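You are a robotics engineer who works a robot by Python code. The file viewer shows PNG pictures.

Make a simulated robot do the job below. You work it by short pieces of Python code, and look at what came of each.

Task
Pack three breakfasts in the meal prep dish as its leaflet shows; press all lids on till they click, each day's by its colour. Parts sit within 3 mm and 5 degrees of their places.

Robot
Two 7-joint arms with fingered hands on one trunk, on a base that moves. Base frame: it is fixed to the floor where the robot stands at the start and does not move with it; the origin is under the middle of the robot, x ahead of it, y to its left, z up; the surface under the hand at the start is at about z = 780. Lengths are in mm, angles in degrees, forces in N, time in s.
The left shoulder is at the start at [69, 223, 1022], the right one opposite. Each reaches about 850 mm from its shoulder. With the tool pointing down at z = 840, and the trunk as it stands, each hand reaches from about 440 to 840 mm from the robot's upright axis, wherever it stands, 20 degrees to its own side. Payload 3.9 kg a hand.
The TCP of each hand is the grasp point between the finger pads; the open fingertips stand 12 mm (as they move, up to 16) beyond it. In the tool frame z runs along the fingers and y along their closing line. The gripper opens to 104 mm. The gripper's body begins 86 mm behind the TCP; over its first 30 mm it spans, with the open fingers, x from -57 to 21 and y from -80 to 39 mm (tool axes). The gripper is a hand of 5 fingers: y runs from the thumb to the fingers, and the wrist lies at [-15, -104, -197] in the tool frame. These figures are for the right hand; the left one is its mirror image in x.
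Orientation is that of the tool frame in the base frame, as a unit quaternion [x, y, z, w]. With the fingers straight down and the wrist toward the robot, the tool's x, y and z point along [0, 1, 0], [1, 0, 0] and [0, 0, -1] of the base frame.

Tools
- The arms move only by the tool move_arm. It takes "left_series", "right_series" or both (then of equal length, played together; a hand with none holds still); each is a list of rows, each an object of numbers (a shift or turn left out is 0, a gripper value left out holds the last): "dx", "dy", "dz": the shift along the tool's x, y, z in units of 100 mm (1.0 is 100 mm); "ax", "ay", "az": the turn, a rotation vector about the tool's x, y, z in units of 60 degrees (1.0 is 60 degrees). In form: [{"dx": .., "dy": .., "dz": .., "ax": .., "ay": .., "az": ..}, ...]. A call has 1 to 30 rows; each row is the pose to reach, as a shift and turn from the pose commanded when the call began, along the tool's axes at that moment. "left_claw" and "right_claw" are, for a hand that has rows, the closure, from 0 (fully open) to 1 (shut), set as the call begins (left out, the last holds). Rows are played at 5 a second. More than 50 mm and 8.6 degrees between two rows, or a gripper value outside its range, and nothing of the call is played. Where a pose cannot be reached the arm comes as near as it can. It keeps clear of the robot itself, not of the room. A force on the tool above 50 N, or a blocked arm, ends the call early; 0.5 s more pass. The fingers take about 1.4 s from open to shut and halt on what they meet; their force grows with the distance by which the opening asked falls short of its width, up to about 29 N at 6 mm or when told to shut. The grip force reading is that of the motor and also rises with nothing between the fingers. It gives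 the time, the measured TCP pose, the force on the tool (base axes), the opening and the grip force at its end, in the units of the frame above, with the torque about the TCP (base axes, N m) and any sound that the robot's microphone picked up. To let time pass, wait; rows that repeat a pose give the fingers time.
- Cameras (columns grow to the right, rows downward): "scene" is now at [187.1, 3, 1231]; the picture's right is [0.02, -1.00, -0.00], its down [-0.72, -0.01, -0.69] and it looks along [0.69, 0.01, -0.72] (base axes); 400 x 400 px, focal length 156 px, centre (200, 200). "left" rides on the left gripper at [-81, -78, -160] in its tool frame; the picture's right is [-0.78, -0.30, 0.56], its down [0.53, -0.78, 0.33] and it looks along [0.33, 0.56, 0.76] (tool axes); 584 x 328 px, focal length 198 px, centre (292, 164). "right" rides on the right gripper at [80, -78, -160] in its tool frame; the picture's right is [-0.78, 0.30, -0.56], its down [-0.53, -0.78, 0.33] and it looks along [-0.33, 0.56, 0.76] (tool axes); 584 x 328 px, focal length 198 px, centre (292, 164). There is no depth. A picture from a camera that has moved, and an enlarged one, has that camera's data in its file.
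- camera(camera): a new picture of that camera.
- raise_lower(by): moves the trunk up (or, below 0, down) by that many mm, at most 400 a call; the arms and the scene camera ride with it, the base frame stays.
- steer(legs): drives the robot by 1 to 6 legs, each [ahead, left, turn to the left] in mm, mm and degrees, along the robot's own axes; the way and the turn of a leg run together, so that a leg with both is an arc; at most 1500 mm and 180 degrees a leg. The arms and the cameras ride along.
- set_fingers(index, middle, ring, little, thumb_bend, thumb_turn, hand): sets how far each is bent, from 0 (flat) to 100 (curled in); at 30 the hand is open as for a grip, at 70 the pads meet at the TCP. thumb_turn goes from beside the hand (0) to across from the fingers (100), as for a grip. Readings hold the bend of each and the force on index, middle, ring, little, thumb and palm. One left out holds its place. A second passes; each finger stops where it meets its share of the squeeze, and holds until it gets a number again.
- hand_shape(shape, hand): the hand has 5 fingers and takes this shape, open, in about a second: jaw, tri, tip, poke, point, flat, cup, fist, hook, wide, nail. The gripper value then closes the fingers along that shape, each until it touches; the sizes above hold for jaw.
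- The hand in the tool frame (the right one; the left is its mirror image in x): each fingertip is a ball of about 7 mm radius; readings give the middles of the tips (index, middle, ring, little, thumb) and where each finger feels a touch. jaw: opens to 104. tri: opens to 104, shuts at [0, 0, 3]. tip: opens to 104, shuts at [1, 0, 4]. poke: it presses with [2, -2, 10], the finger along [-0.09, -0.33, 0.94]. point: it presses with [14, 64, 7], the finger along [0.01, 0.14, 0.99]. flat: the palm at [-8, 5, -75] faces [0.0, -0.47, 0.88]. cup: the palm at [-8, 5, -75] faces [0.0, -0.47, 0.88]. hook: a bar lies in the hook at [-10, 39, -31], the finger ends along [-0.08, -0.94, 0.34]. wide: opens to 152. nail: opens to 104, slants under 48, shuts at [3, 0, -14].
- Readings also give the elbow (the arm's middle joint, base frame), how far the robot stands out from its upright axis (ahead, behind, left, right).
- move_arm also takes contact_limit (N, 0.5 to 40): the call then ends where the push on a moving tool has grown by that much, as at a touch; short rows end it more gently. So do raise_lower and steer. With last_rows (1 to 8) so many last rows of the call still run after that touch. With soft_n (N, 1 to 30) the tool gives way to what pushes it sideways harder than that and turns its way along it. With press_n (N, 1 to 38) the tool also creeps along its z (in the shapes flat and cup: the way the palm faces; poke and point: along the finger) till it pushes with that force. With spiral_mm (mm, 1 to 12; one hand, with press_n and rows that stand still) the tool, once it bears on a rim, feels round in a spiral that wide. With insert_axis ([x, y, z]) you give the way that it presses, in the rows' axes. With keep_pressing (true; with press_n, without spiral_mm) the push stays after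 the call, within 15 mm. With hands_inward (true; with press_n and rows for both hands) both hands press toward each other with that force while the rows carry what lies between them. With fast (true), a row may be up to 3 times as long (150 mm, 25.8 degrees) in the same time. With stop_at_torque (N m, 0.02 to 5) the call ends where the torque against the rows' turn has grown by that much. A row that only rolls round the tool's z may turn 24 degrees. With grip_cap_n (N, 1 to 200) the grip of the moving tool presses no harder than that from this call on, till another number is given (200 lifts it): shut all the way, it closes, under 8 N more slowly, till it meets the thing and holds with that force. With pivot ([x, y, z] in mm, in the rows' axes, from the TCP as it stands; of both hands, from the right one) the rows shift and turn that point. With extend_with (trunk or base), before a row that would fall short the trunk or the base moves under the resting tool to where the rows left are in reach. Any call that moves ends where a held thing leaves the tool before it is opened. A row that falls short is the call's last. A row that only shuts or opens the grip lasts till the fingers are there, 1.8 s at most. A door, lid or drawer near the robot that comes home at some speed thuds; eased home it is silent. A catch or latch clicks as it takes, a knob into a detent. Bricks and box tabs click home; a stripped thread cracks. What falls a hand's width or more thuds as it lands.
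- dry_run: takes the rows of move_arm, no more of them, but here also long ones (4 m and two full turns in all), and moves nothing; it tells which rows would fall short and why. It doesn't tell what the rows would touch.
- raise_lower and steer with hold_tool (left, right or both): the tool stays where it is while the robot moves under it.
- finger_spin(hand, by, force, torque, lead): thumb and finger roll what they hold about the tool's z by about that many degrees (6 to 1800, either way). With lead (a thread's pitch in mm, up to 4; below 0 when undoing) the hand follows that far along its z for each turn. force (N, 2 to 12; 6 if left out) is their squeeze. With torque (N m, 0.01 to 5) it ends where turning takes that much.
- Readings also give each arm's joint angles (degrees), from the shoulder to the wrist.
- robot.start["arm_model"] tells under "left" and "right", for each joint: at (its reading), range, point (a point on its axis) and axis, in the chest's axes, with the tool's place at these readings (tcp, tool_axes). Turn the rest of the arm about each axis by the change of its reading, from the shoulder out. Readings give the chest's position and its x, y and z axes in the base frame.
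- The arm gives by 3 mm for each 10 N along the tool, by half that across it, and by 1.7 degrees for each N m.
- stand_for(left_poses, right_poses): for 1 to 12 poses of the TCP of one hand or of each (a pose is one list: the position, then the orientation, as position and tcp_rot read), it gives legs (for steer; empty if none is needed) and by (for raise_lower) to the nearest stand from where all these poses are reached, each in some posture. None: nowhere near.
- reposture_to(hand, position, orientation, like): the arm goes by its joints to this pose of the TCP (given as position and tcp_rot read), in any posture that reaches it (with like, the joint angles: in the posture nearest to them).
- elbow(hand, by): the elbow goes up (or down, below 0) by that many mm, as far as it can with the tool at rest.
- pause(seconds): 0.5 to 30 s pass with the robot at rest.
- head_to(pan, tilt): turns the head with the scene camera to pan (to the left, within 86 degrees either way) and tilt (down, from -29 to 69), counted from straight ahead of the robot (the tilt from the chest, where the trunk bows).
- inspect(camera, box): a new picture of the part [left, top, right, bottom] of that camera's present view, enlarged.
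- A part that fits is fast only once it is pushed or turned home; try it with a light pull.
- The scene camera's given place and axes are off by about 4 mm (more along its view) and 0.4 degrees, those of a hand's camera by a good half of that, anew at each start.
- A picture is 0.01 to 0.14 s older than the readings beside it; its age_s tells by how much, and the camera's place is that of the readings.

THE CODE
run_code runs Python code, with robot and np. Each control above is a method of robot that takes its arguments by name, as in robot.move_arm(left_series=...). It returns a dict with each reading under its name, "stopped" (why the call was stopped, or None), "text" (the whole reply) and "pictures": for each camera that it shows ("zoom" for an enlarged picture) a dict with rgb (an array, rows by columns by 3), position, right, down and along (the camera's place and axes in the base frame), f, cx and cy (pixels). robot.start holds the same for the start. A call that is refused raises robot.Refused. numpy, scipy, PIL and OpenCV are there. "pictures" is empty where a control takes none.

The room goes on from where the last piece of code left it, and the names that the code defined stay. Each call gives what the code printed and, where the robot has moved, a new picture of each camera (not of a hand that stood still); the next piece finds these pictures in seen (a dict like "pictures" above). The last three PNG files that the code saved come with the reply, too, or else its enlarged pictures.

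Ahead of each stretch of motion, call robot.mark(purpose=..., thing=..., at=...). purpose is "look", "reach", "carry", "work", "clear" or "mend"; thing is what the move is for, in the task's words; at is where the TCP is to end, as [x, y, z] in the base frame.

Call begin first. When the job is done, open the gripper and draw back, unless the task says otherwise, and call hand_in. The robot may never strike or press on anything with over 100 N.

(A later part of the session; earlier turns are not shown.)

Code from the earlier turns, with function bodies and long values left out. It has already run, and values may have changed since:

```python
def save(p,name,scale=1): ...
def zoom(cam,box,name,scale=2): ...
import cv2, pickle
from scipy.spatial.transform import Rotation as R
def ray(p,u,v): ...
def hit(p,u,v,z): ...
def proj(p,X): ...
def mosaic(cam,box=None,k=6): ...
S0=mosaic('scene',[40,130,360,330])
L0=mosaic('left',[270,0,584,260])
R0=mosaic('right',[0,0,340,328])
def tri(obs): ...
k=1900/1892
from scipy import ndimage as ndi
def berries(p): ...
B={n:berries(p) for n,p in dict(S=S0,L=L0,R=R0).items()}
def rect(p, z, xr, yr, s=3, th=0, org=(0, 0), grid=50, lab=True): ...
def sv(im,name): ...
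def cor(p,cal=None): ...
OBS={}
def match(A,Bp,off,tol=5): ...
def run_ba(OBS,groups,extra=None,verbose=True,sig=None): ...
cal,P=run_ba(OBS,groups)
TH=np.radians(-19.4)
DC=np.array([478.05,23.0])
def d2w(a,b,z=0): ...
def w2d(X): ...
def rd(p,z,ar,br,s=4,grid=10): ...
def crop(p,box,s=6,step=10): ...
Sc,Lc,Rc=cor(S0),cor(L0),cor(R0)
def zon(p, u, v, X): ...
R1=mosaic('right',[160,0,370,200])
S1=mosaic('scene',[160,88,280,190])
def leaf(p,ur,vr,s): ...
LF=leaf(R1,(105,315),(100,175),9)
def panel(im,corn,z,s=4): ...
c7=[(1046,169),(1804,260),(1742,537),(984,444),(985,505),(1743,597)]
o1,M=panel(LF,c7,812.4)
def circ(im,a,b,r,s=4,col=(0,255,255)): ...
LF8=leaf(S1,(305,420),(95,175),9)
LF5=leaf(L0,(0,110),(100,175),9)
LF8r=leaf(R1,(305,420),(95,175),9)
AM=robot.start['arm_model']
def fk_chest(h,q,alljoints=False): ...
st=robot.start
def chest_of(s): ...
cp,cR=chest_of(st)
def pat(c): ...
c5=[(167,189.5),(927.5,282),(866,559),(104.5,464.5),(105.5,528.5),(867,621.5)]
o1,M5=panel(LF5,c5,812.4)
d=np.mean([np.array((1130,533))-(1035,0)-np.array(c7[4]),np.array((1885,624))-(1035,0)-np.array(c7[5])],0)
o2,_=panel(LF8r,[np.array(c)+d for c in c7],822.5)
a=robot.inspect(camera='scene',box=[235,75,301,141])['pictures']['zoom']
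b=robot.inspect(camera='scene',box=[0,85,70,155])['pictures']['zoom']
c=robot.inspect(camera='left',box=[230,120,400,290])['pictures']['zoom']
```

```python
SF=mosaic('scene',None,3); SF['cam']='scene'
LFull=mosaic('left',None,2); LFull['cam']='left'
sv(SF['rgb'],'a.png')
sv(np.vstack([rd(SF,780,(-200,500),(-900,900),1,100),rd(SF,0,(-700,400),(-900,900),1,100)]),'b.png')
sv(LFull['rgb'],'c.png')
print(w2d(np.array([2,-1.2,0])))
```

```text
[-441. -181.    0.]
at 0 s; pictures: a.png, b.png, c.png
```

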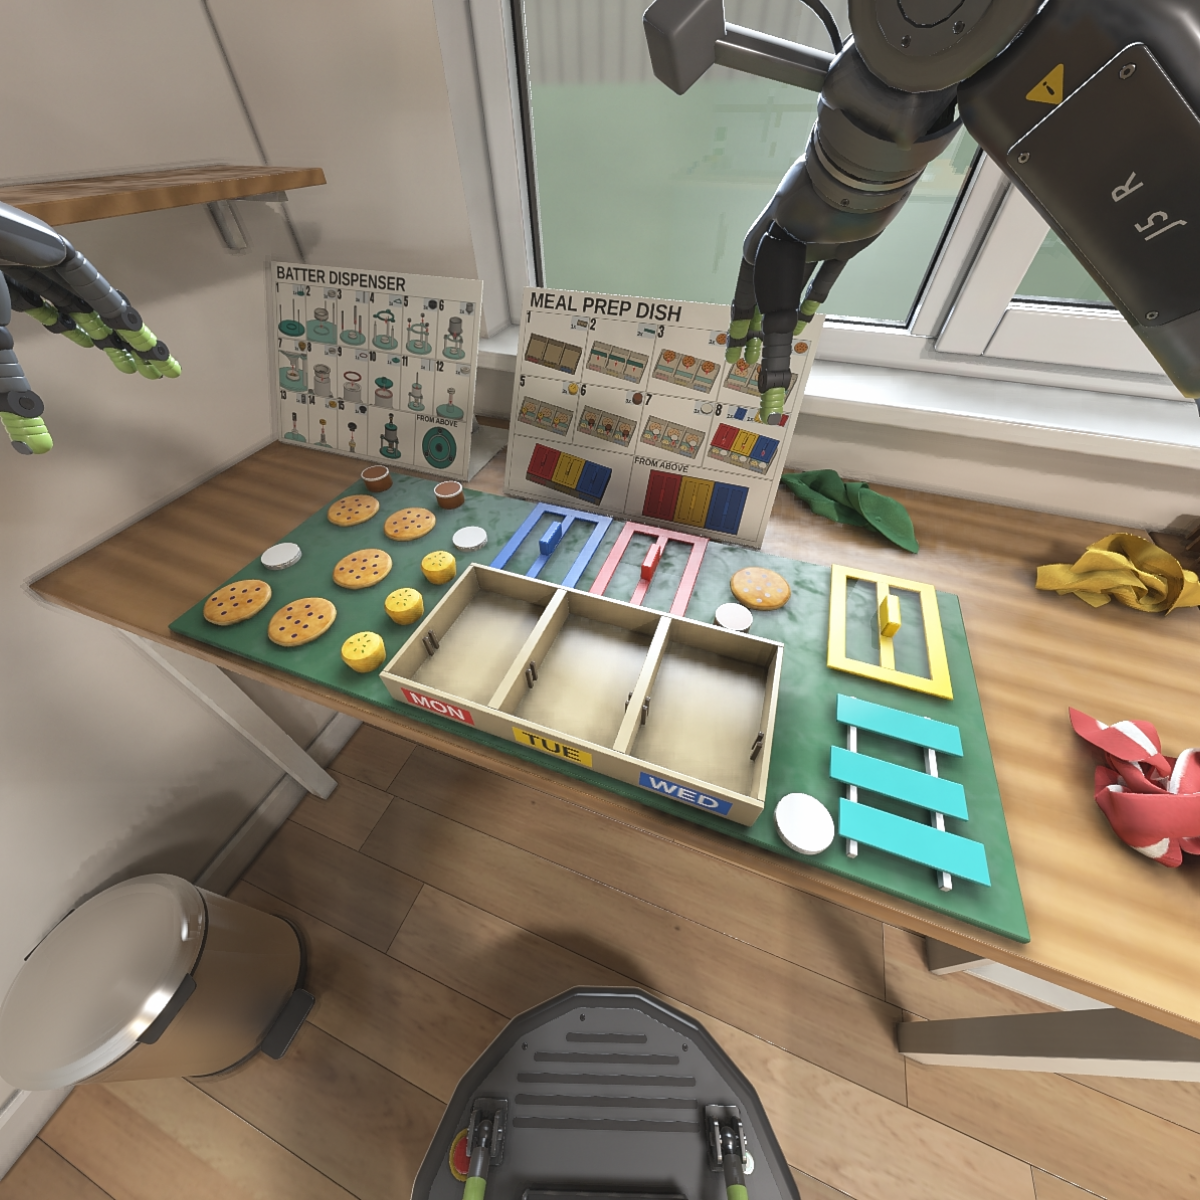

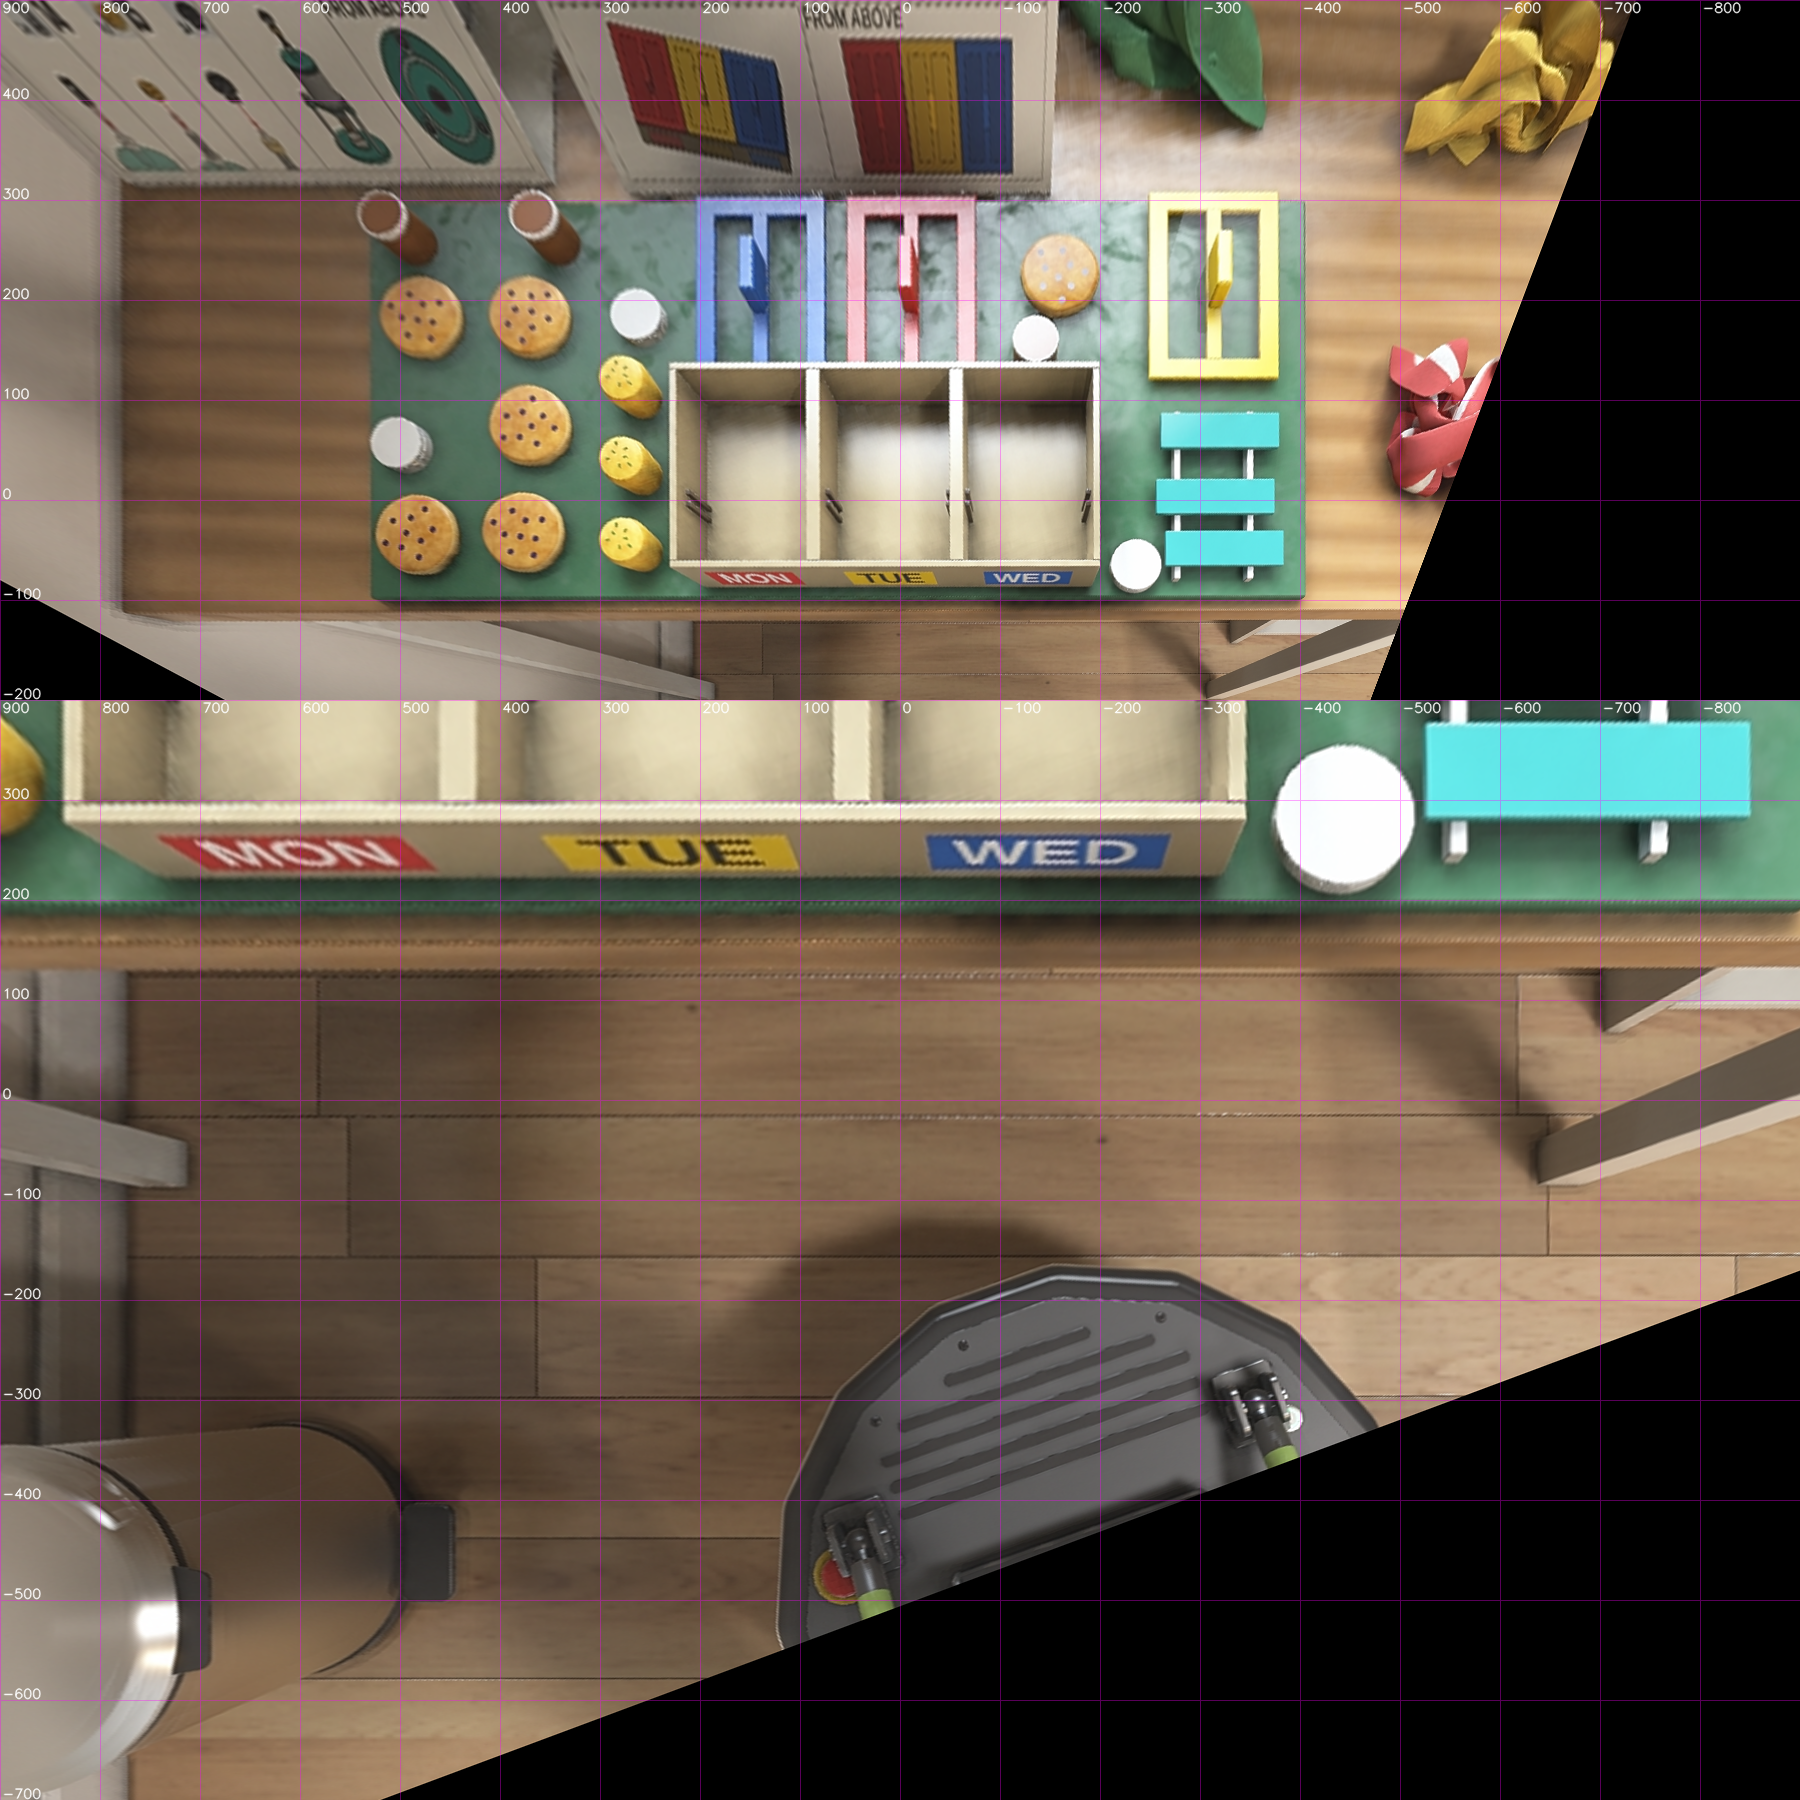

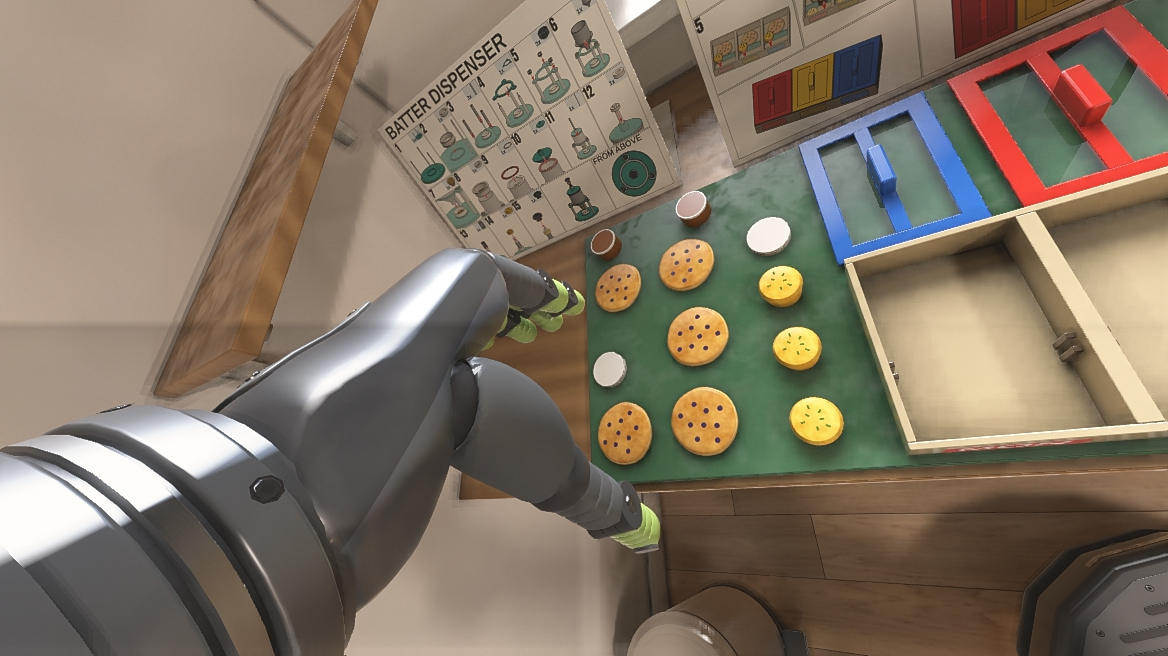

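```python
import warnings; warnings.filterwarnings('ignore')
Z0={h:fk_chest(h,np.zeros(7),True) for h in('left','right')}
RNG=np.array(AM['left']['range'])
def wrap(x): return (x+180)%360-180
def ik_all(h,p,Rt,n=72):
    # p,Rt in chest frame -> all swivel solutions, both wrist branches
    p0,T0,pts,axs=Z0[h]; S=pts[1];E=pts[3];Wr=pts[5]; sg=1 if h=='left' else -1
    Wt=p+Rt@(T0.T@(Wr-p0)); D=Wt-S; d=np.linalg.norm(D)
    u=E-S; f=Wr-E; qq=np.radians(np.linspace(0,150,301))
    ws=u+R.from_rotvec(np.outer(qq,[0,-1,0])).apply(f); ds=np.linalg.norm(ws,axis=1); i0=ds.argmax()
    if d>ds[i0] or d<ds[-1]: return None
    q4=np.interp(-d,-ds[i0:],qq[i0:]); R4=R.from_rotvec([0,-q4,0]); w=u+R4.apply(f)
    Ra=R.align_vectors([D/d],[w/np.linalg.norm(w)])[0]
    Rs=R.from_rotvec(np.outer(np.linspace(0,2*np.pi,n,endpoint=False),D/d))*Ra
    e=Rs.as_euler('YXZ',degrees=True); out=[]
    Rw=(Rs*R4).inv()*R.from_matrix(Rt@T0.T); g=Rw.as_euler('ZYZ',degrees=True)
    el=S+Rs.apply(u)
    for e_ in (e,np.stack([wrap(e[:,0]+180),wrap(180-e[:,1]),wrap(e[:,2]+180)],1)):
      for g_ in (g,np.stack([wrap(g[:,0]+180),-g[:,1],wrap(g[:,2]+180)],1)):
        q=np.stack([-e_[:,0],sg*e_[:,1],sg*e_[:,2],np.full(n,np.degrees(q4)),sg*g_[:,0],-g_[:,1],sg*g_[:,2]],1)
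        out.append(np.hstack([q,el]))
    return np.vstack(out)
def margin(q): return np.minimum(q[...,:7]-RNG[:,0],RNG[:,1]-q[...,:7]).min(-1)
RD=R.from_euler('z',TH).as_matrix()
RSTD=np.array([[0,1,0],[1,0,0],[0,0,-1.]]).T
def Rd(yaw=0,pitch=0,roll=0):
    # tool orientation in the dish frame: yaw about vertical; pitch>0 swings tool z toward +y; roll about tool y
    return R.from_euler('z',yaw,degrees=True).as_matrix()@RSTD@R.from_euler('x',-pitch,degrees=True).as_matrix()@R.from_euler('y',roll,degrees=True).as_matrix()
def chest_at(a,b,hd,dz):
    Rz=R.from_euler('z',hd,degrees=True).as_matrix()
    return np.array([a,b,0])+Rz@np.array([30.4,1.7,1030+dz]),Rz@cR
def best(h,pd,Rdd,stand,branch=None):
    c,C=chest_at(*stand); s=ik_all(h,C.T@(np.array(pd,float)-c),C.T@Rdd)
    if s is None: return -99,None
    sg=1 if h=='left' else -1
    m=margin(s); m=np.where(sg*s[:,8]>190,m,-90); 
    if branch: m=np.where(s[:,5]*branch>0,m,-90)
    i=m.argmax(); return m[i],s[i]
for h in('left','right'):
    p,Rt=fk_chest(h,st[h+'_joint angles']); s=ik_all(h,p,Rt,720); i=np.abs(s[:,:7]-st[h+'_joint angles']).sum(1).argmin(); print(s[i],st[h+'_joint angles'])
POS=[('L div MON','left',(-22.6,146,815),Rd()),('L div TUE','left',(-22.6,20,815),Rd()),('L div WED','left',(-22.6,-106,815),Rd()),
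('L div WED hi','left',(-22.6,-106,880),Rd()),
('R div1','right',(-57,-320,800),Rd()),('R div3','right',(56,-320,800),Rd()),
('L pk far','left',(167,460,795),Rd(-40)),('L pk near','left',(-42,463,795),Rd(-40)),('L pk WED','left',(31,-126,805),Rd(-40)),('L pk TUE','left',(31,0,870),Rd(-40)),
('R pk','right',(209,-158,795),Rd(40)),('R pk WED','right',(31,-126,805),Rd(40)),
('L egg','left',(-56,251,810),Rd(-52)),('L egg WED','left',(-57,-101,817),Rd(-52)),('L egg TUE hi','left',(-57,25,880),Rd(-52)),
('L cup1 0','left',(243,468,812),Rd(0)),('L cup1 -50','left',(243,468,812),Rd(-50)),('L cup1 -90','left',(243,468,812),Rd(-90)),
('L cup MON 50','left',(-57,101,817),Rd(50)),('L cup TUE 50','left',(-57,-25,817),Rd(50)),
('L cup MON -130','left',(-57,101,817),Rd(-130)),('L cup TUE -130','left',(-57,-25,817),Rd(-130)),
('R cap3','right',(-73,-232,795),Rd(50)),('R cup WED','right',(-57,-151,817),Rd(50)),
('R yel','right',(197,-307,815),Rd(90)),('R yel TUE','right',(0,0,850),Rd(90)),('L blue','left',(193,130,815),Rd(-90)),('L blue WED','left',(0,-126,850),Rd(-90)),('R blue','right',(193,130,815),Rd(90)),('L red','left',(193,-15,815),Rd(-90)),('L red MON','left',(0,126,850),Rd(-90))]
stands=[(-441,-181,19.4,0),(-441,-181,19.4,120),(-460,0,0,0),(-460,0,0,120),(-460,0,10,120),(-440,40,0,120),(-440,40,0,200)]
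for n,h,pd,Rr in POS: print('%-16s'%n,' '.join('%4d/%4d'%(best(h,pd,Rr,s,-1)[0],best(h,pd,Rr,s,1)[0]) for s in stands))
```

```text
[ 102.    53.1  -34.2   95.6   69.2 -115.1   27.1  234.9  477.1   60.5] [101.9, 52.9, -33.9, 95.6, 69.0, -115.3, 27.1]
[ 116.5   26.6  -63.2   86.8 -111.6  104.2 -127.3  303.  -353.9  142.5] [116.3, 26.4, -63.2, 86.8, -111.7, 104.1, -127.2]
L div MON          22/  22   27/  25    7/   7   13/  13   21/  19   12/  12   21/   6
L div TUE          18/  18   24/  19   18/  18   24/  24   32/  27   26/  26   30/  19
L div WED          25/  25   30/  25   22/  22   22/  22  -90/ -90  -90/ -90  -90/ -90
L div WED hi       26/  26   26/  26   23/  23   22/  22  -90/ -90  -90/ -90  -90/ -90
R div1            -99/ -99   -5/  -5    4/   4   12/  12    7/   7   13/  13   22/  13
R div3              4/   4   12/  10   26/  26   33/  25   26/  23   32/  28   40/  19
L pk far          -99/ -99  -99/ -99   50/  47   40/  40   12/  12   58/  47   46/  46
L pk near          38/  41   31/  31   41/  41   47/  47   52/  44   37/  37   46/  46
L pk WED           38/  32   38/  34   32/  32   31/  29  -90/ -90   24/  24   23/  21
L pk TUE           39/   5   40/  15   31/  31   32/  32   40/  39   32/  32   38/  24
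R pk               50/  28   57/  34   59/  16   55/  21   66/  20   62/  23   57/  28
R pk WED           15/  15   22/  17   24/  24   30/  30   23/  23   26/  26   35/  25
L egg              47/  43   52/  51   15/  15   21/  21   28/  23   14/  14   23/  23
L egg WED          23/  23   28/  28   27/  27   32/  26   28/  27   31/  26   31/  15
L egg TUE hi       24/  10   24/  13   14/  14   15/  15   23/  23   15/  15   20/  19
L cup1 0          -99/ -99  -99/ -99   46/  28   37/  31  -99/ -99   55/  22   43/  25
L cup1 -50        -99/ -99  -99/ -99  -99/ -99  -99/ -99  -99/ -99  -99/ -99  -99/ -99
L cup1 -90        -99/ -99  -99/ -99  -99/ -99  -99/ -99  -99/ -99  -99/ -99  -99/ -99
L cup MON 50       16/  16   22/  22   17/  17   12/  20   18/  23    9/  22   10/  20
L cup TUE 50       23/  23   24/  24    3/   3    3/   3  -90/ -90  -90/ -90  -90/ -90
L cup MON -130     26/  30   35/  36   39/  39   44/  44   44/  44   41/  41   49/  49
L cup TUE -130     32/  38   41/  41   43/  45   44/  44   30/  30   38/  38   36/  36
R cap3            -99/ -99    0/   0   10/  10   17/  17   12/  12   17/  17   26/  26
R cup WED           0/   0    5/   5    9/   9   15/  15    8/   8   12/  12   21/  21
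R yel              43/  47   49/  55  -99/ -99  -99/ -99   29/  29  -99/ -99  -99/ -99
R yel TUE          38/   9   41/  17   41/  28   43/  26   34/  23   36/  26   43/  34
L blue            -99/ -99  -99/ -99   38/  40   31/  31  -99/ -99   42/  42   28/  28
L blue WED         37/  36   37/  36   34/  26   34/  22  -90/ -90   28/  14   26/  20
R blue            -99/ -99  -99/ -99  -99/ -99  -99/ -99   23/  23  -90/ -90  -99/ -99
L red             -99/ -99  -99/ -99   26/  26  -90/ -90  -99/ -99  -90/ -90  -99/ -99
L red MON          36/  41   44/  47   37/  37   39/  39   49/  43   35/  31   41/  37
at 0 s; pictures: none, as the robot has not moved
```

```python
POS2=[p for p in POS if not p[0].startswith(('L cup1 -','L cup MON','L cup TUE','R blue','R yel','L blue','L red','L pk far'))]
POS2+=[('L pk far0','left',(167,460,795),Rd(-20)),('L cupM','left',(-57,101,817),Rd(-130)),('L cupT','left',(-57,-25,817),Rd(-130))]
res=[]
for a in (-500,-470,-440,-410):
  for b in (-40,0,40):
    for hd in (-10,0,10):
      for dz in (100,200):
        m=[best(h,pd,Rr,(a,b,hd,dz))[0] for n,h,pd,Rr in POS2]
        res.append((min(m),np.mean(m),a,b,hd,dz,POS2[int(np.argmin(m))][0]))
for r_ in sorted(res,reverse=True)[:14]: print(r_)
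# shelf corner
print(w2d(tri([(cor(SF),327,183),(cor(LFull),376,0)])[0]),w2d(hit(cor(SF),327,183,1180)))
def wpose(pd,Rdd): return list(d2w(*pd))+list(R.from_matrix(RD@Rdd).as_quat())
r=robot.stand_for(left_poses=[wpose(p[2],p[3]) for p in POS[:4]],right_poses=[wpose(p[2],p[3]) for p in POS[4:6]]); print(r['text'])
r=robot.stand_for(left_poses=[wpose(p[2],p[3]) for p in POS2 if p[1]=='left'][3:15],right_poses=[wpose(p[2],p[3]) for p in POS2 if p[1]=='right']); print(r['text'])
```

```text
(np.float64(18.005222292247012), np.float64(36.42304493006076), -470, 40, -10, 200, 'L egg TUE hi')
(np.float64(17.374709120828257), np.float64(33.12972662466276), -440, 0, 0, 200, 'L egg TUE hi')
(np.float64(15.015107785280009), np.float64(35.52071865201192), -470, 0, -10, 200, 'L egg TUE hi')
(np.float64(13.924306433969491), np.float64(34.48290462356891), -500, 40, -10, 100, 'L div MON')
(np.float64(13.142845164626806), np.float64(35.03152370391092), -440, 40, -10, 200, 'L egg TUE hi')
(np.float64(12.971277934863362), np.float64(31.890262174537668), -440, -40, 0, 200, 'L cup1 0')
(np.float64(12.314653381257301), np.float64(31.18963414357995), -410, 0, 0, 200, 'L egg TUE hi')
(np.float64(12.192692870743087), np.float64(30.65549268633426), -470, 0, 0, 100, 'R div1')
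(np.float64(12.047376535092127), np.float64(33.43110789516556), -500, 0, -10, 100, 'L div MON')
(np.float64(11.266624386265136), np.float64(30.774539267420018), -500, -40, -10, 100, 'L div MON')
(np.float64(9.981939819646954), np.float64(33.586021810577144), -440, 0, -10, 200, 'L egg TUE hi')
(np.float64(9.843564167671445), np.float64(30.157996257894137), -410, -40, 0, 200, 'L egg TUE hi')
(np.float64(9.559124038025828), np.float64(29.458273041427578), -470, -40, 0, 100, 'R div1')
(np.float64(9.49006274657919), np.float64(33.00961412201546), -470, -40, -10, 200, 'L cup1 0')
[ 475.5  598.3 1148.3] [ 174.8  307.7 1180. ]
legs: []
by: 200.0
legs: [[75.0, 225.0, 0.0], [0.0, 0.0, -15.0]]
by: -100.0
at 0 s; pictures: scene
```

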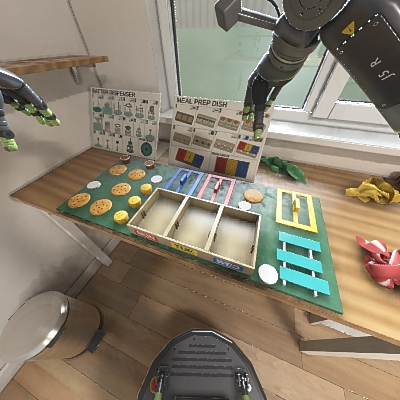

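```python
robot.mark(purpose='look',thing='floor beside the robot',at=st['left_position'])
r=robot.head_to(pan=80,tilt=60); print(r['text'])
p=robot.camera(camera='scene')['pictures']['scene']; p['cam']='scene'
sv(rd(p,0,(-1300,100),(-600,900),0.7,100),'a.png')
```

```text
time_s: 1.9
left_position: [512.2, 354.0, 1090.5]
left_tcp_rot: [0.708, 0.707, -0.001, 0.0]
left_ft_force: [0.4, 0.2, -0.1]
left_moment: [-0.01, -0.02, 0.02]
left_finger_gap: 103.9
left_gripper_force: 0.1
left_shape: jaw
left_bend: [30.0, 30.0, 30.0, 30.0, 30.0, 97.0]
left_finger forces: [0.1, 0.1, 0.1, 0.0, 0.0, 0.1]
left_fingertips: [[-5.3, 57.9, 2.4], [10.9, 58.5, 3.9], [27.9, 60.0, -0.6], [42.6, 56.6, -18.6], [-0.1, -59.5, 2.0]]
left_joint angles: [101.9, 52.9, -33.9, 95.5, 69.1, -115.4, 27.2]
left_elbow: [277.4, 478.8, 1042.4]
right_position: [580.3, -113.7, 1076.4]
right_tcp_rot: [0.707, 0.707, -0.002, -0.001]
right_ft_force: [0.6, -0.9, -0.3]
right_moment: [-0.01, -0.01, -0.02]
right_finger_gap: 103.4
right_gripper_force: 0.0
right_shape: jaw
right_bend: [30.0, 30.0, 30.0, 30.0, 30.0, 97.0]
right_finger forces: [0.0, 0.0, 0.0, 0.0, 0.1, 0.0]
right_fingertips: [[6.0, 58.6, 3.4], [-11.1, 59.0, 4.6], [-27.8, 58.8, -0.5], [-43.0, 56.5, -18.6], [-0.1, -59.2, 2.0]]
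right_joint angles: [116.3, 26.4, -63.2, 86.6, -111.7, 104.1, -127.3]
right_elbow: [358.2, -353.2, 1106.5]
trunk travel left (down, up): [-150.0, 241.0]
robot x, y, heading: [2.0, -1.2, 0.1]
stands out: [656.0, 432.0, 557.0, 430.0]
chest position: [32.4, 0.5, 1030.0]
chest axes: [[0.9781, -0.0002, -0.2082], [0.0, 1.0, -0.0011], [0.2082, 0.001, 0.9781]]
head pan, tilt: [80.0, 59.9]
at 2 s; pictures: scene, a.png
```

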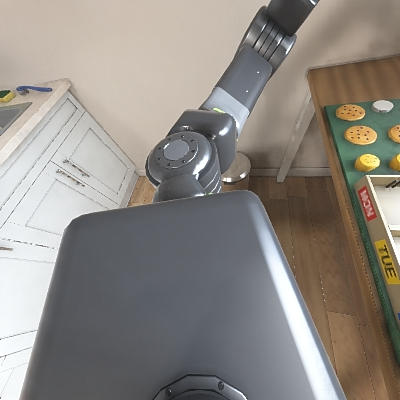

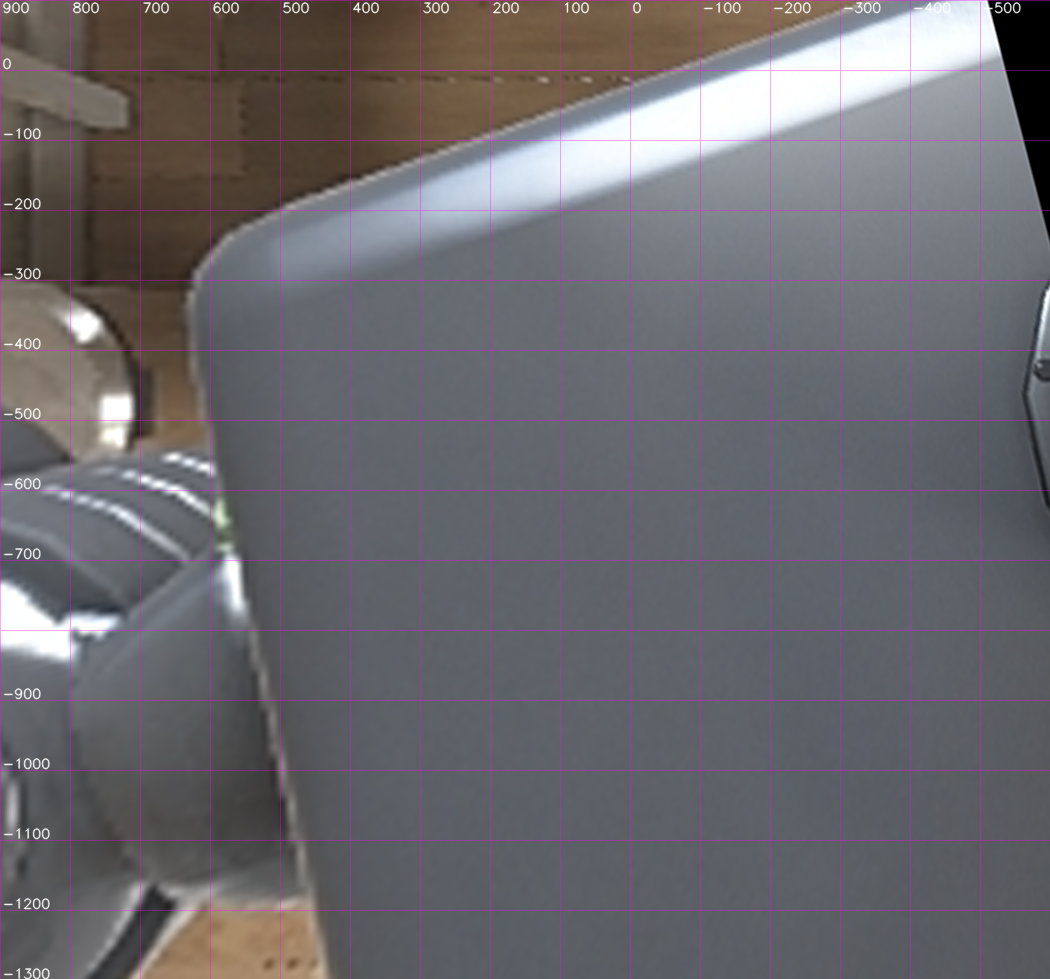

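```python
pc=cor(p)
for uv,z in (((137,176),0),((125,207),0),((68,92),880),((0,172),880),((70,84),900)): print(uv,w2d(hit(pc,*uv,z)))
for z in (860,900,940): print(z,w2d(hit(pc,69,84,z)))
```

```text
(137, 176) [-1471.4   771.6     0. ]
(125, 207) [-1468.2   402.1     0. ]
(68, 92) [-1323.6   712.5   880. ]
(0, 172) [-1313.8   166.1   880. ]
(70, 84) [-1308.1   747.9   900. ]
860 [-1440.9   858.6   860. ]
900 [-1317.    750.2   900. ]
940 [-1193.    641.8   940. ]
at 2 s; pictures: none, as the robot has not moved
```

```python
LOG=[]
def keep(r):
    global cur
    cur=r; LOG.append({k:v for k,v in r.items() if k not in('pictures','text')}); return r
def stand_now():
    x,y,h=cur['robot x, y, heading']; d=w2d(np.array([x,y,0])); return d[0],d[1],h-np.degrees(TH)
keep(r)
robot.mark(purpose='reach',thing='dividers',at=list(d2w(120,-100,1230)))
keep(robot.steer(legs=[[12.6,197.4,-23.5]])); print(cur['stopped'],stand_now())
keep(robot.raise_lower(by=160)); print(cur['stopped'])
keep(robot.head_to(pan=-5,tilt=52)); print(cur['text']); print(stand_now())
```

```text
None (np.float64(-457.2099698085073), np.float64(14.453235198522691), np.float64(-3.6000000000000014))
None
time_s: 8.5
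left_position: [662.3, 311.5, 1250.6]
left_tcp_rot: [0.835, 0.55, -0.004, -0.002]
left_ft_force: [0.7, 0.7, 0.7]
left_moment: [-0.03, -0.01, -0.03]
left_finger_gap: 103.9
left_gripper_force: 0.1
left_shape: jaw
left_bend: [30.0, 30.0, 30.0, 30.0, 30.0, 97.0]
left_finger forces: [0.0, 0.1, 0.0, 0.1, 0.0, 0.1]
left_fingertips: [[-5.3, 57.9, 2.4], [10.9, 58.5, 3.9], [27.9, 60.0, -0.6], [42.6, 56.6, -18.6], [-0.1, -59.5, 2.0]]
left_joint angles: [87.7, 44.5, -29.0, 86.3, 57.5, -114.4, 19.5]
left_elbow: [465.7, 494.8, 1196.4]
right_position: [539.0, -144.8, 1236.6]
right_tcp_rot: [0.835, 0.551, -0.003, -0.001]
right_ft_force: [0.6, 0.0, -0.4]
right_moment: [0.0, 0.02, -0.02]
right_finger_gap: 103.4
right_gripper_force: 0.1
right_shape: jaw
right_bend: [30.0, 30.0, 30.0, 30.0, 30.0, 97.0]
right_finger forces: [0.1, 0.1, 0.0, 0.1, 0.1, 0.0]
right_fingertips: [[6.0, 58.6, 3.4], [-11.1, 59.0, 4.6], [-27.8, 58.8, -0.5], [-43.0, 56.5, -18.6], [-0.1, -59.2, 2.0]]
right_joint angles: [111.1, 24.4, -76.2, 74.9, -106.8, 92.1, -131.9]
right_elbow: [196.8, -243.7, 1299.6]
trunk travel left (down, up): [-310.0, 81.0]
robot x, y, heading: [51.6, 188.5, -23.0]
stands out: [656.0, 361.0, 523.0, 415.0]
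chest position: [33.3, 196.9, 1196.8]
chest axes: [[0.9185, -0.3945, -0.0275], [0.3946, 0.9189, -0.001], [0.0257, -0.01, 0.9996]]
head pan, tilt: [-4.9, 52.0]
(np.float64(-457.2099698085073), np.float64(14.453235198522691), np.float64(-3.6000000000000014))
at 9 s; pictures: scene, right, left
```

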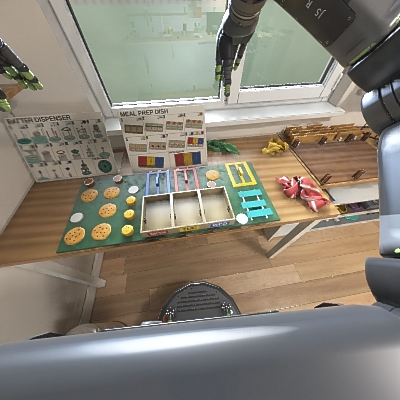

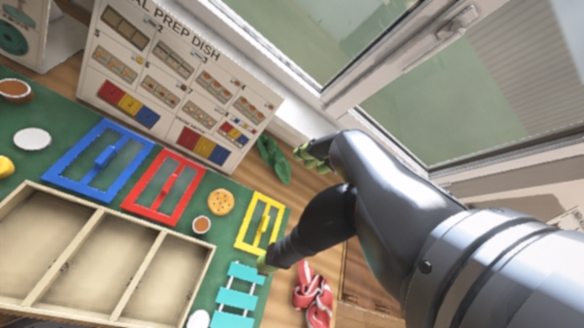

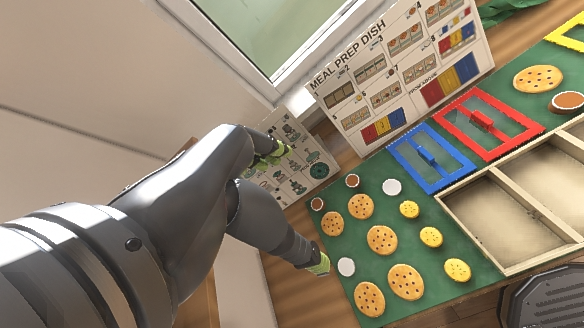

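```python
def mos(cam,box=None,k=6):
    P_=mosaic(cam,box,k); P_['cam']=cam; P_['state']=cur; return P_
S2=mos('scene',[55,155,280,250]); L2=mos('left',[300,60,584,328]); R2=mos('right',[0,60,290,328])
for p in (S2,L2,R2):
    b=berries(p); w=np.array([hit(cor(p),u,v,796.3) for u,v in b]) if len(b) else []
    names=[n for n in P if n.startswith('berry')]; PX=np.array([P[n] for n in names]); dd=[]
    for (u,v),x in zip(b,w):
        d=np.linalg.norm(PX[:,:2]-x[:2],axis=1); j=d.argmin()
        if d[j]<5: dd.append(x-PX[j]); OBS[names[j]].append((p,u,v))
    print(p['cam'],len(b),len(dd),np.mean(dd,0) if dd else None,np.std(dd,0) if dd else None)
sv(np.vstack([rd(p,832.6,(-100,100),(-200,200),3.2,20) for p in (S2,L2,R2)]),'a.png')
sv(np.hstack([rd(p,799.3,(-100,100),(-390,-200),5,10) for p in (S2,R2)]),'b.png')
```

```text
scene 37 36 [-1.1  0.3 -0. ] [0.1 0.1 0. ]
left 49 45 [-1.7 -1.  -0. ] [0.1 0.3 0. ]
right 6 6 [ 0.3  2.3 -0. ] [0.2 0.3 0. ]
at 9 s; pictures: a.png, b.png
```

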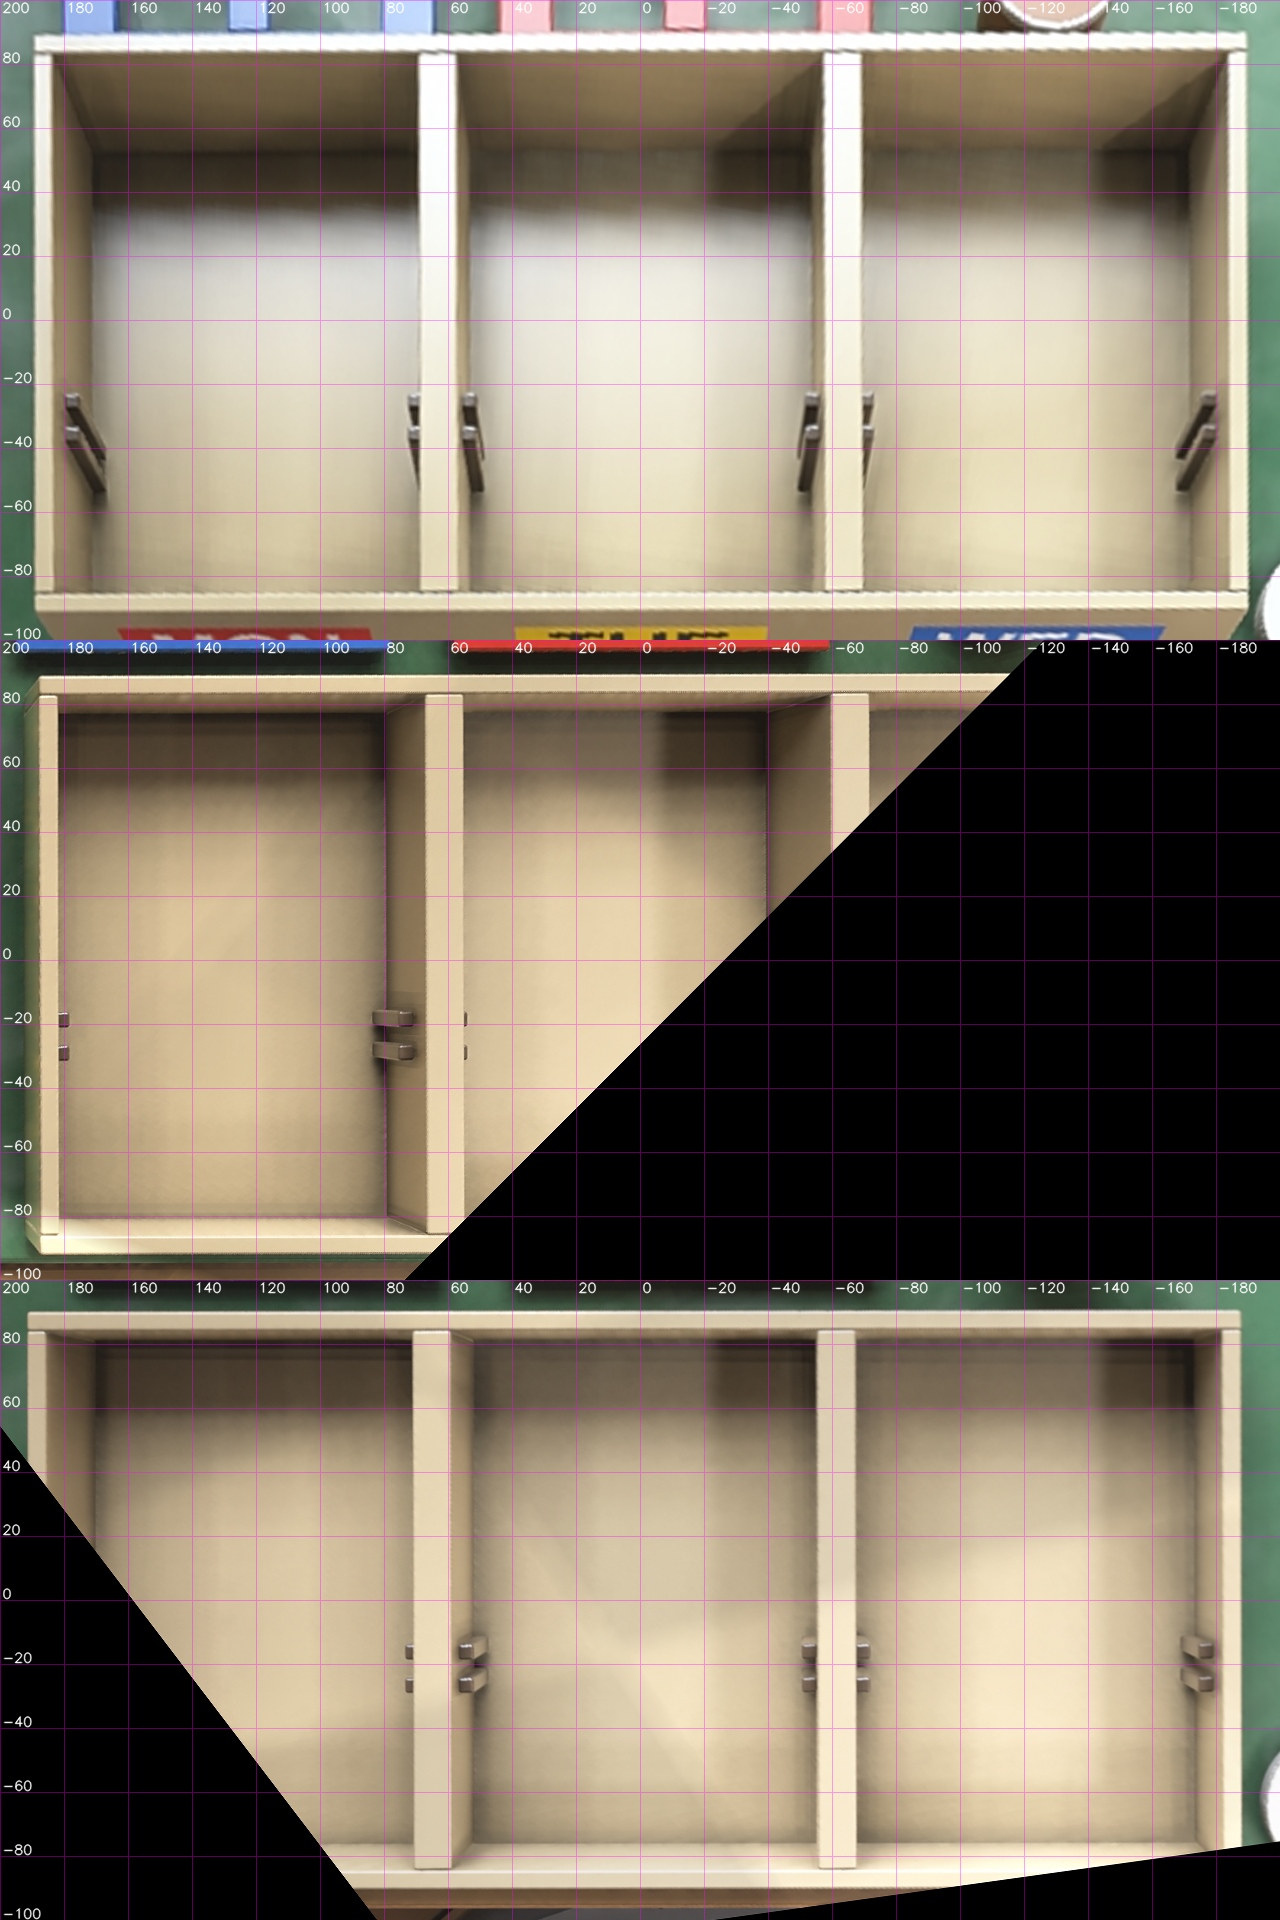

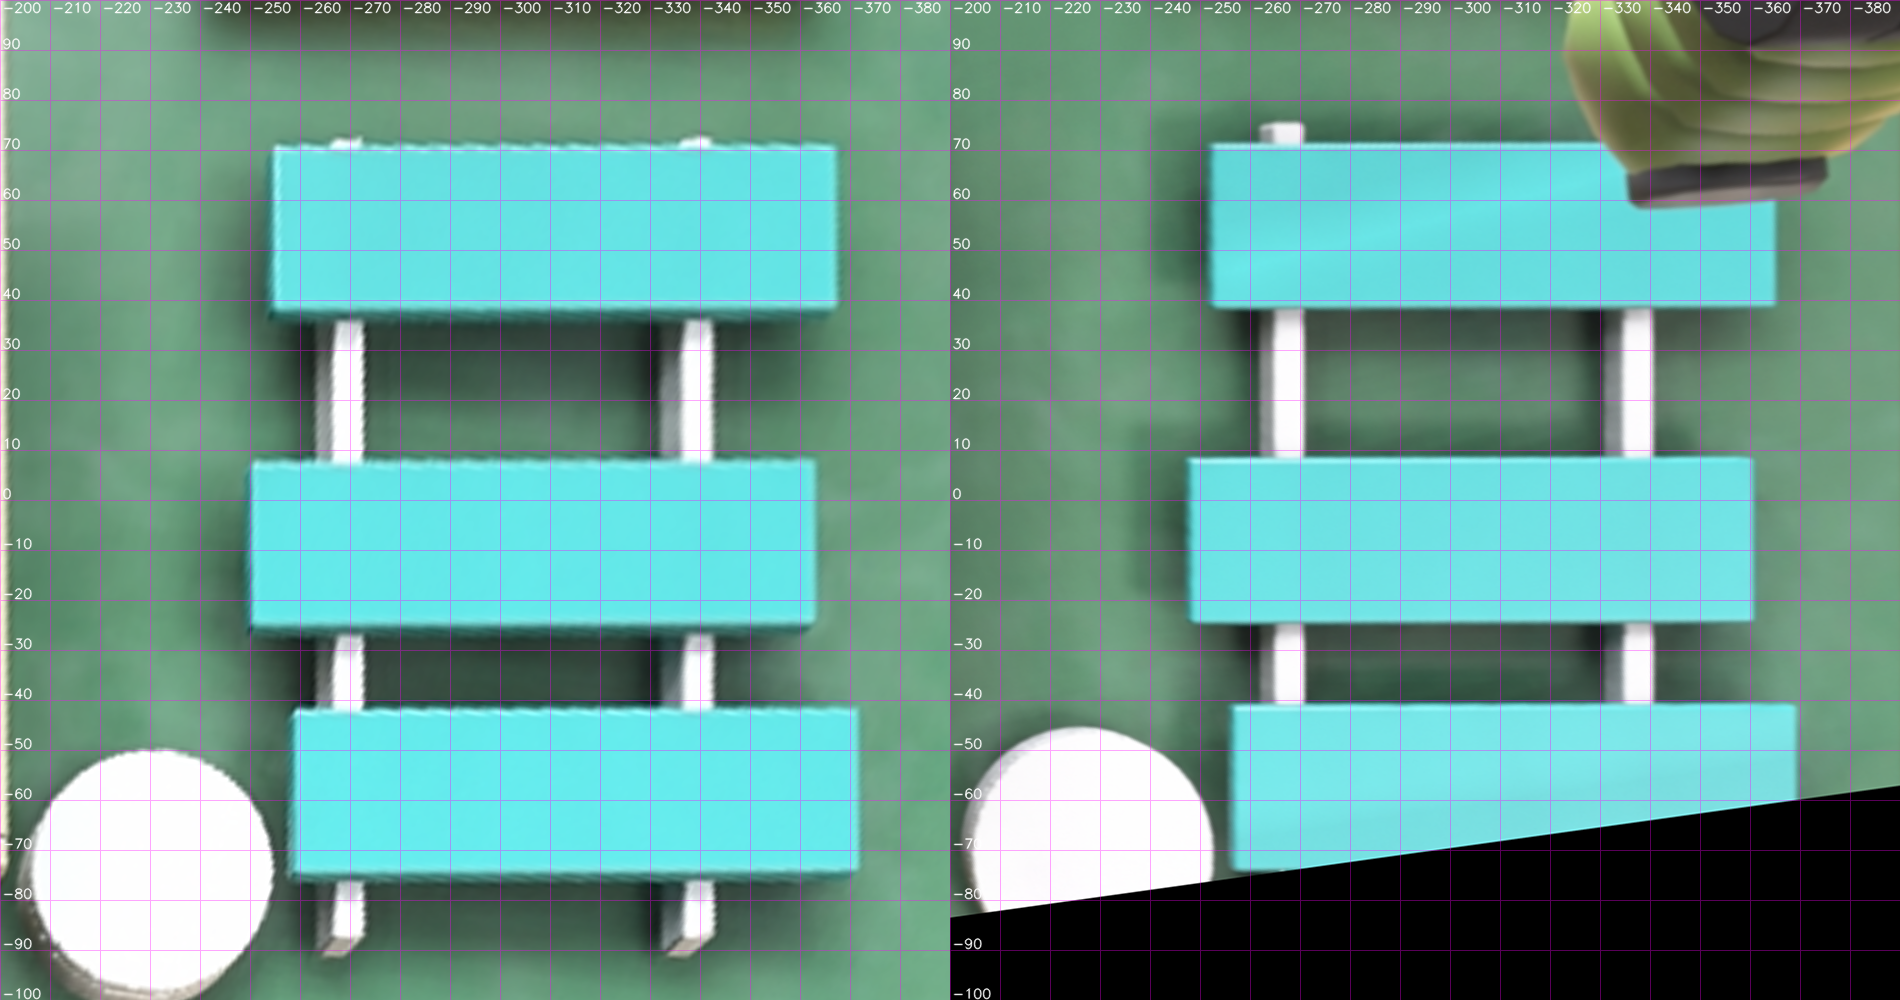

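```python
def sample(p,X):
    uv=proj(p,X)-0.5; sh=uv.shape[:-1]; uv2=uv.reshape(-1,2)
    H,Wd=p['rgb'].shape[:2]; ok=(uv2[:,0]>1)&(uv2[:,0]<Wd-2)&(uv2[:,1]>1)&(uv2[:,1]<H-2)&(((X-p['position'])@p['along']).ravel()>20)
    out=np.stack([ndi.map_coordinates(p['rgb'][...,c],[uv2[:,1],uv2[:,0]],order=1,output=float,mode='nearest') for c in range(3)],-1)
    return out.reshape(sh+(3,)),ok.reshape(sh)
def d2wv(A,Bb,Z): return np.stack([DC[0]+A*np.cos(TH)-Bb*np.sin(TH),DC[1]+A*np.sin(TH)+Bb*np.cos(TH),np.zeros_like(A)+Z],-1)
ZT=832.6
WALLS=[('b',186,6),('b',63,12),('b',-63,12),('b',-186,6),('a',87,6),('a',-87,6)]
def wall_obs(p,srch=4):
    pc=cor(p); out=[]
    for ax,c,w in WALLS:
        for s in ([-72,-55,0,18,36,54,72] if ax=='b' else [-165,-145,-125,-105,-85,-40,-20,0,20,40,85,105,125,145,165]):
            t=np.arange(-w/2-srch-2,w/2+srch+2.01,0.1); l=np.linspace(-7,7,15)
            T,Ln=np.meshgrid(t,l); X=d2wv(s+Ln,c+T,ZT) if ax=='b' else d2wv(c+T,s+Ln,ZT)
            im,ok=sample(pc,X)
            if not ok.all(): continue
            pr=im.mean(0); g=ndi.gaussian_filter1d(pr.mean(1),3,order=1)*10
            bestv=0
            for wd in np.arange(w-1.3,w+0.51,0.1):
                n=int(round(wd*10)); sc=np.sqrt(np.clip(g[:-n],0,None)*np.clip(-g[n:],0,None)); cc=(t[:-n]+t[n:])/2; sc=sc*(np.abs(cc)<srch)
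                if sc.max()>bestv: bestv=sc.max(); cb=cc[sc.argmax()]; wb=wd
            if bestv<12: continue
            mid=im[:,np.abs(t-cb)<w/2-1.5]; col=mid.mean((0,1))
            if col[0]<150 or col[1]>col[0]+8 or col[2]<0.6*col[0] or mid.mean(2).std()>9: continue
            Xc=d2w(s,c+cb,ZT) if ax=='b' else d2w(c+cb,s,ZT)
            out.append((ax,c,*proj(pc,Xc),cb,wb,s))
    return out
WOBS=[]
for p in (S0,L0,R0,S2,L2,R2):
    o=wall_obs(p); WOBS.append((p,o))
    print(p['cam'],len(o),[(ax,c,round(np.median([x[4] for x in o if x[:2]==(ax,c)]),1),round(np.median([x[5] for x in o if x[:2]==(ax,c)]),1)) for ax,c,w in WALLS if any(x[:2]==(ax,c) for x in o)])
```

```text
scene 58 [('b', 186, np.float64(0.4), np.float64(5.9)), ('b', 63, np.float64(-0.1), np.float64(11.7)), ('b', -63, np.float64(-0.6), np.float64(11.6)), ('b', -186, np.float64(-1.2), np.float64(5.4)), ('a', 87, np.float64(1.1), np.float64(4.9)), ('a', -87, np.float64(-0.0), np.float64(5.2))]
left 26 [('b', 186, np.float64(0.2), np.float64(5.6)), ('b', 63, np.float64(-0.2), np.float64(11.7)), ('a', 87, np.float64(0.6), np.float64(5.2)), ('a', -87, np.float64(-0.3), np.float64(5.4))]
right 31 [('b', 186, np.float64(0.2), np.float64(5.9)), ('b', 63, np.float64(-0.2), np.float64(11.6)), ('b', -63, np.float64(-0.7), np.float64(11.6)), ('b', -186, np.float64(-1.2), np.float64(5.8)), ('a', 87, np.float64(0.6), np.float64(5.4))]
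scene 58 [('b', 186, np.float64(0.3), np.float64(5.5)), ('b', 63, np.float64(-0.1), np.float64(11.6)), ('b', -63, np.float64(-0.4), np.float64(11.7)), ('b', -186, np.float64(-0.9), np.float64(5.7)), ('a', 87, np.float64(-0.0), np.float64(5.3)), ('a', -87, np.float64(-0.9), np.float64(5.3))]
left 29 [('b', 186, np.float64(-1.3), np.float64(5.7)), ('b', 63, np.float64(-1.9), np.float64(11.6)), ('b', -63, np.float64(-2.7), np.float64(11.9)), ('a', 87, np.float64(-0.5), np.float64(5.4)), ('a', -87, np.float64(-1.9), np.float64(5.6))]
right 41 [('b', 186, np.float64(2.4), np.float64(5.7)), ('b', 63, np.float64(1.9), np.float64(11.6)), ('b', -63, np.float64(1.5), np.float64(12.0)), ('b', -186, np.float64(1.1), np.float64(5.7)), ('a', 87, np.float64(0.6), np.float64(5.5)), ('a', -87, np.float64(-0.2), np.float64(5.7))]
at 9 s; pictures: none, as the robot has not moved
```

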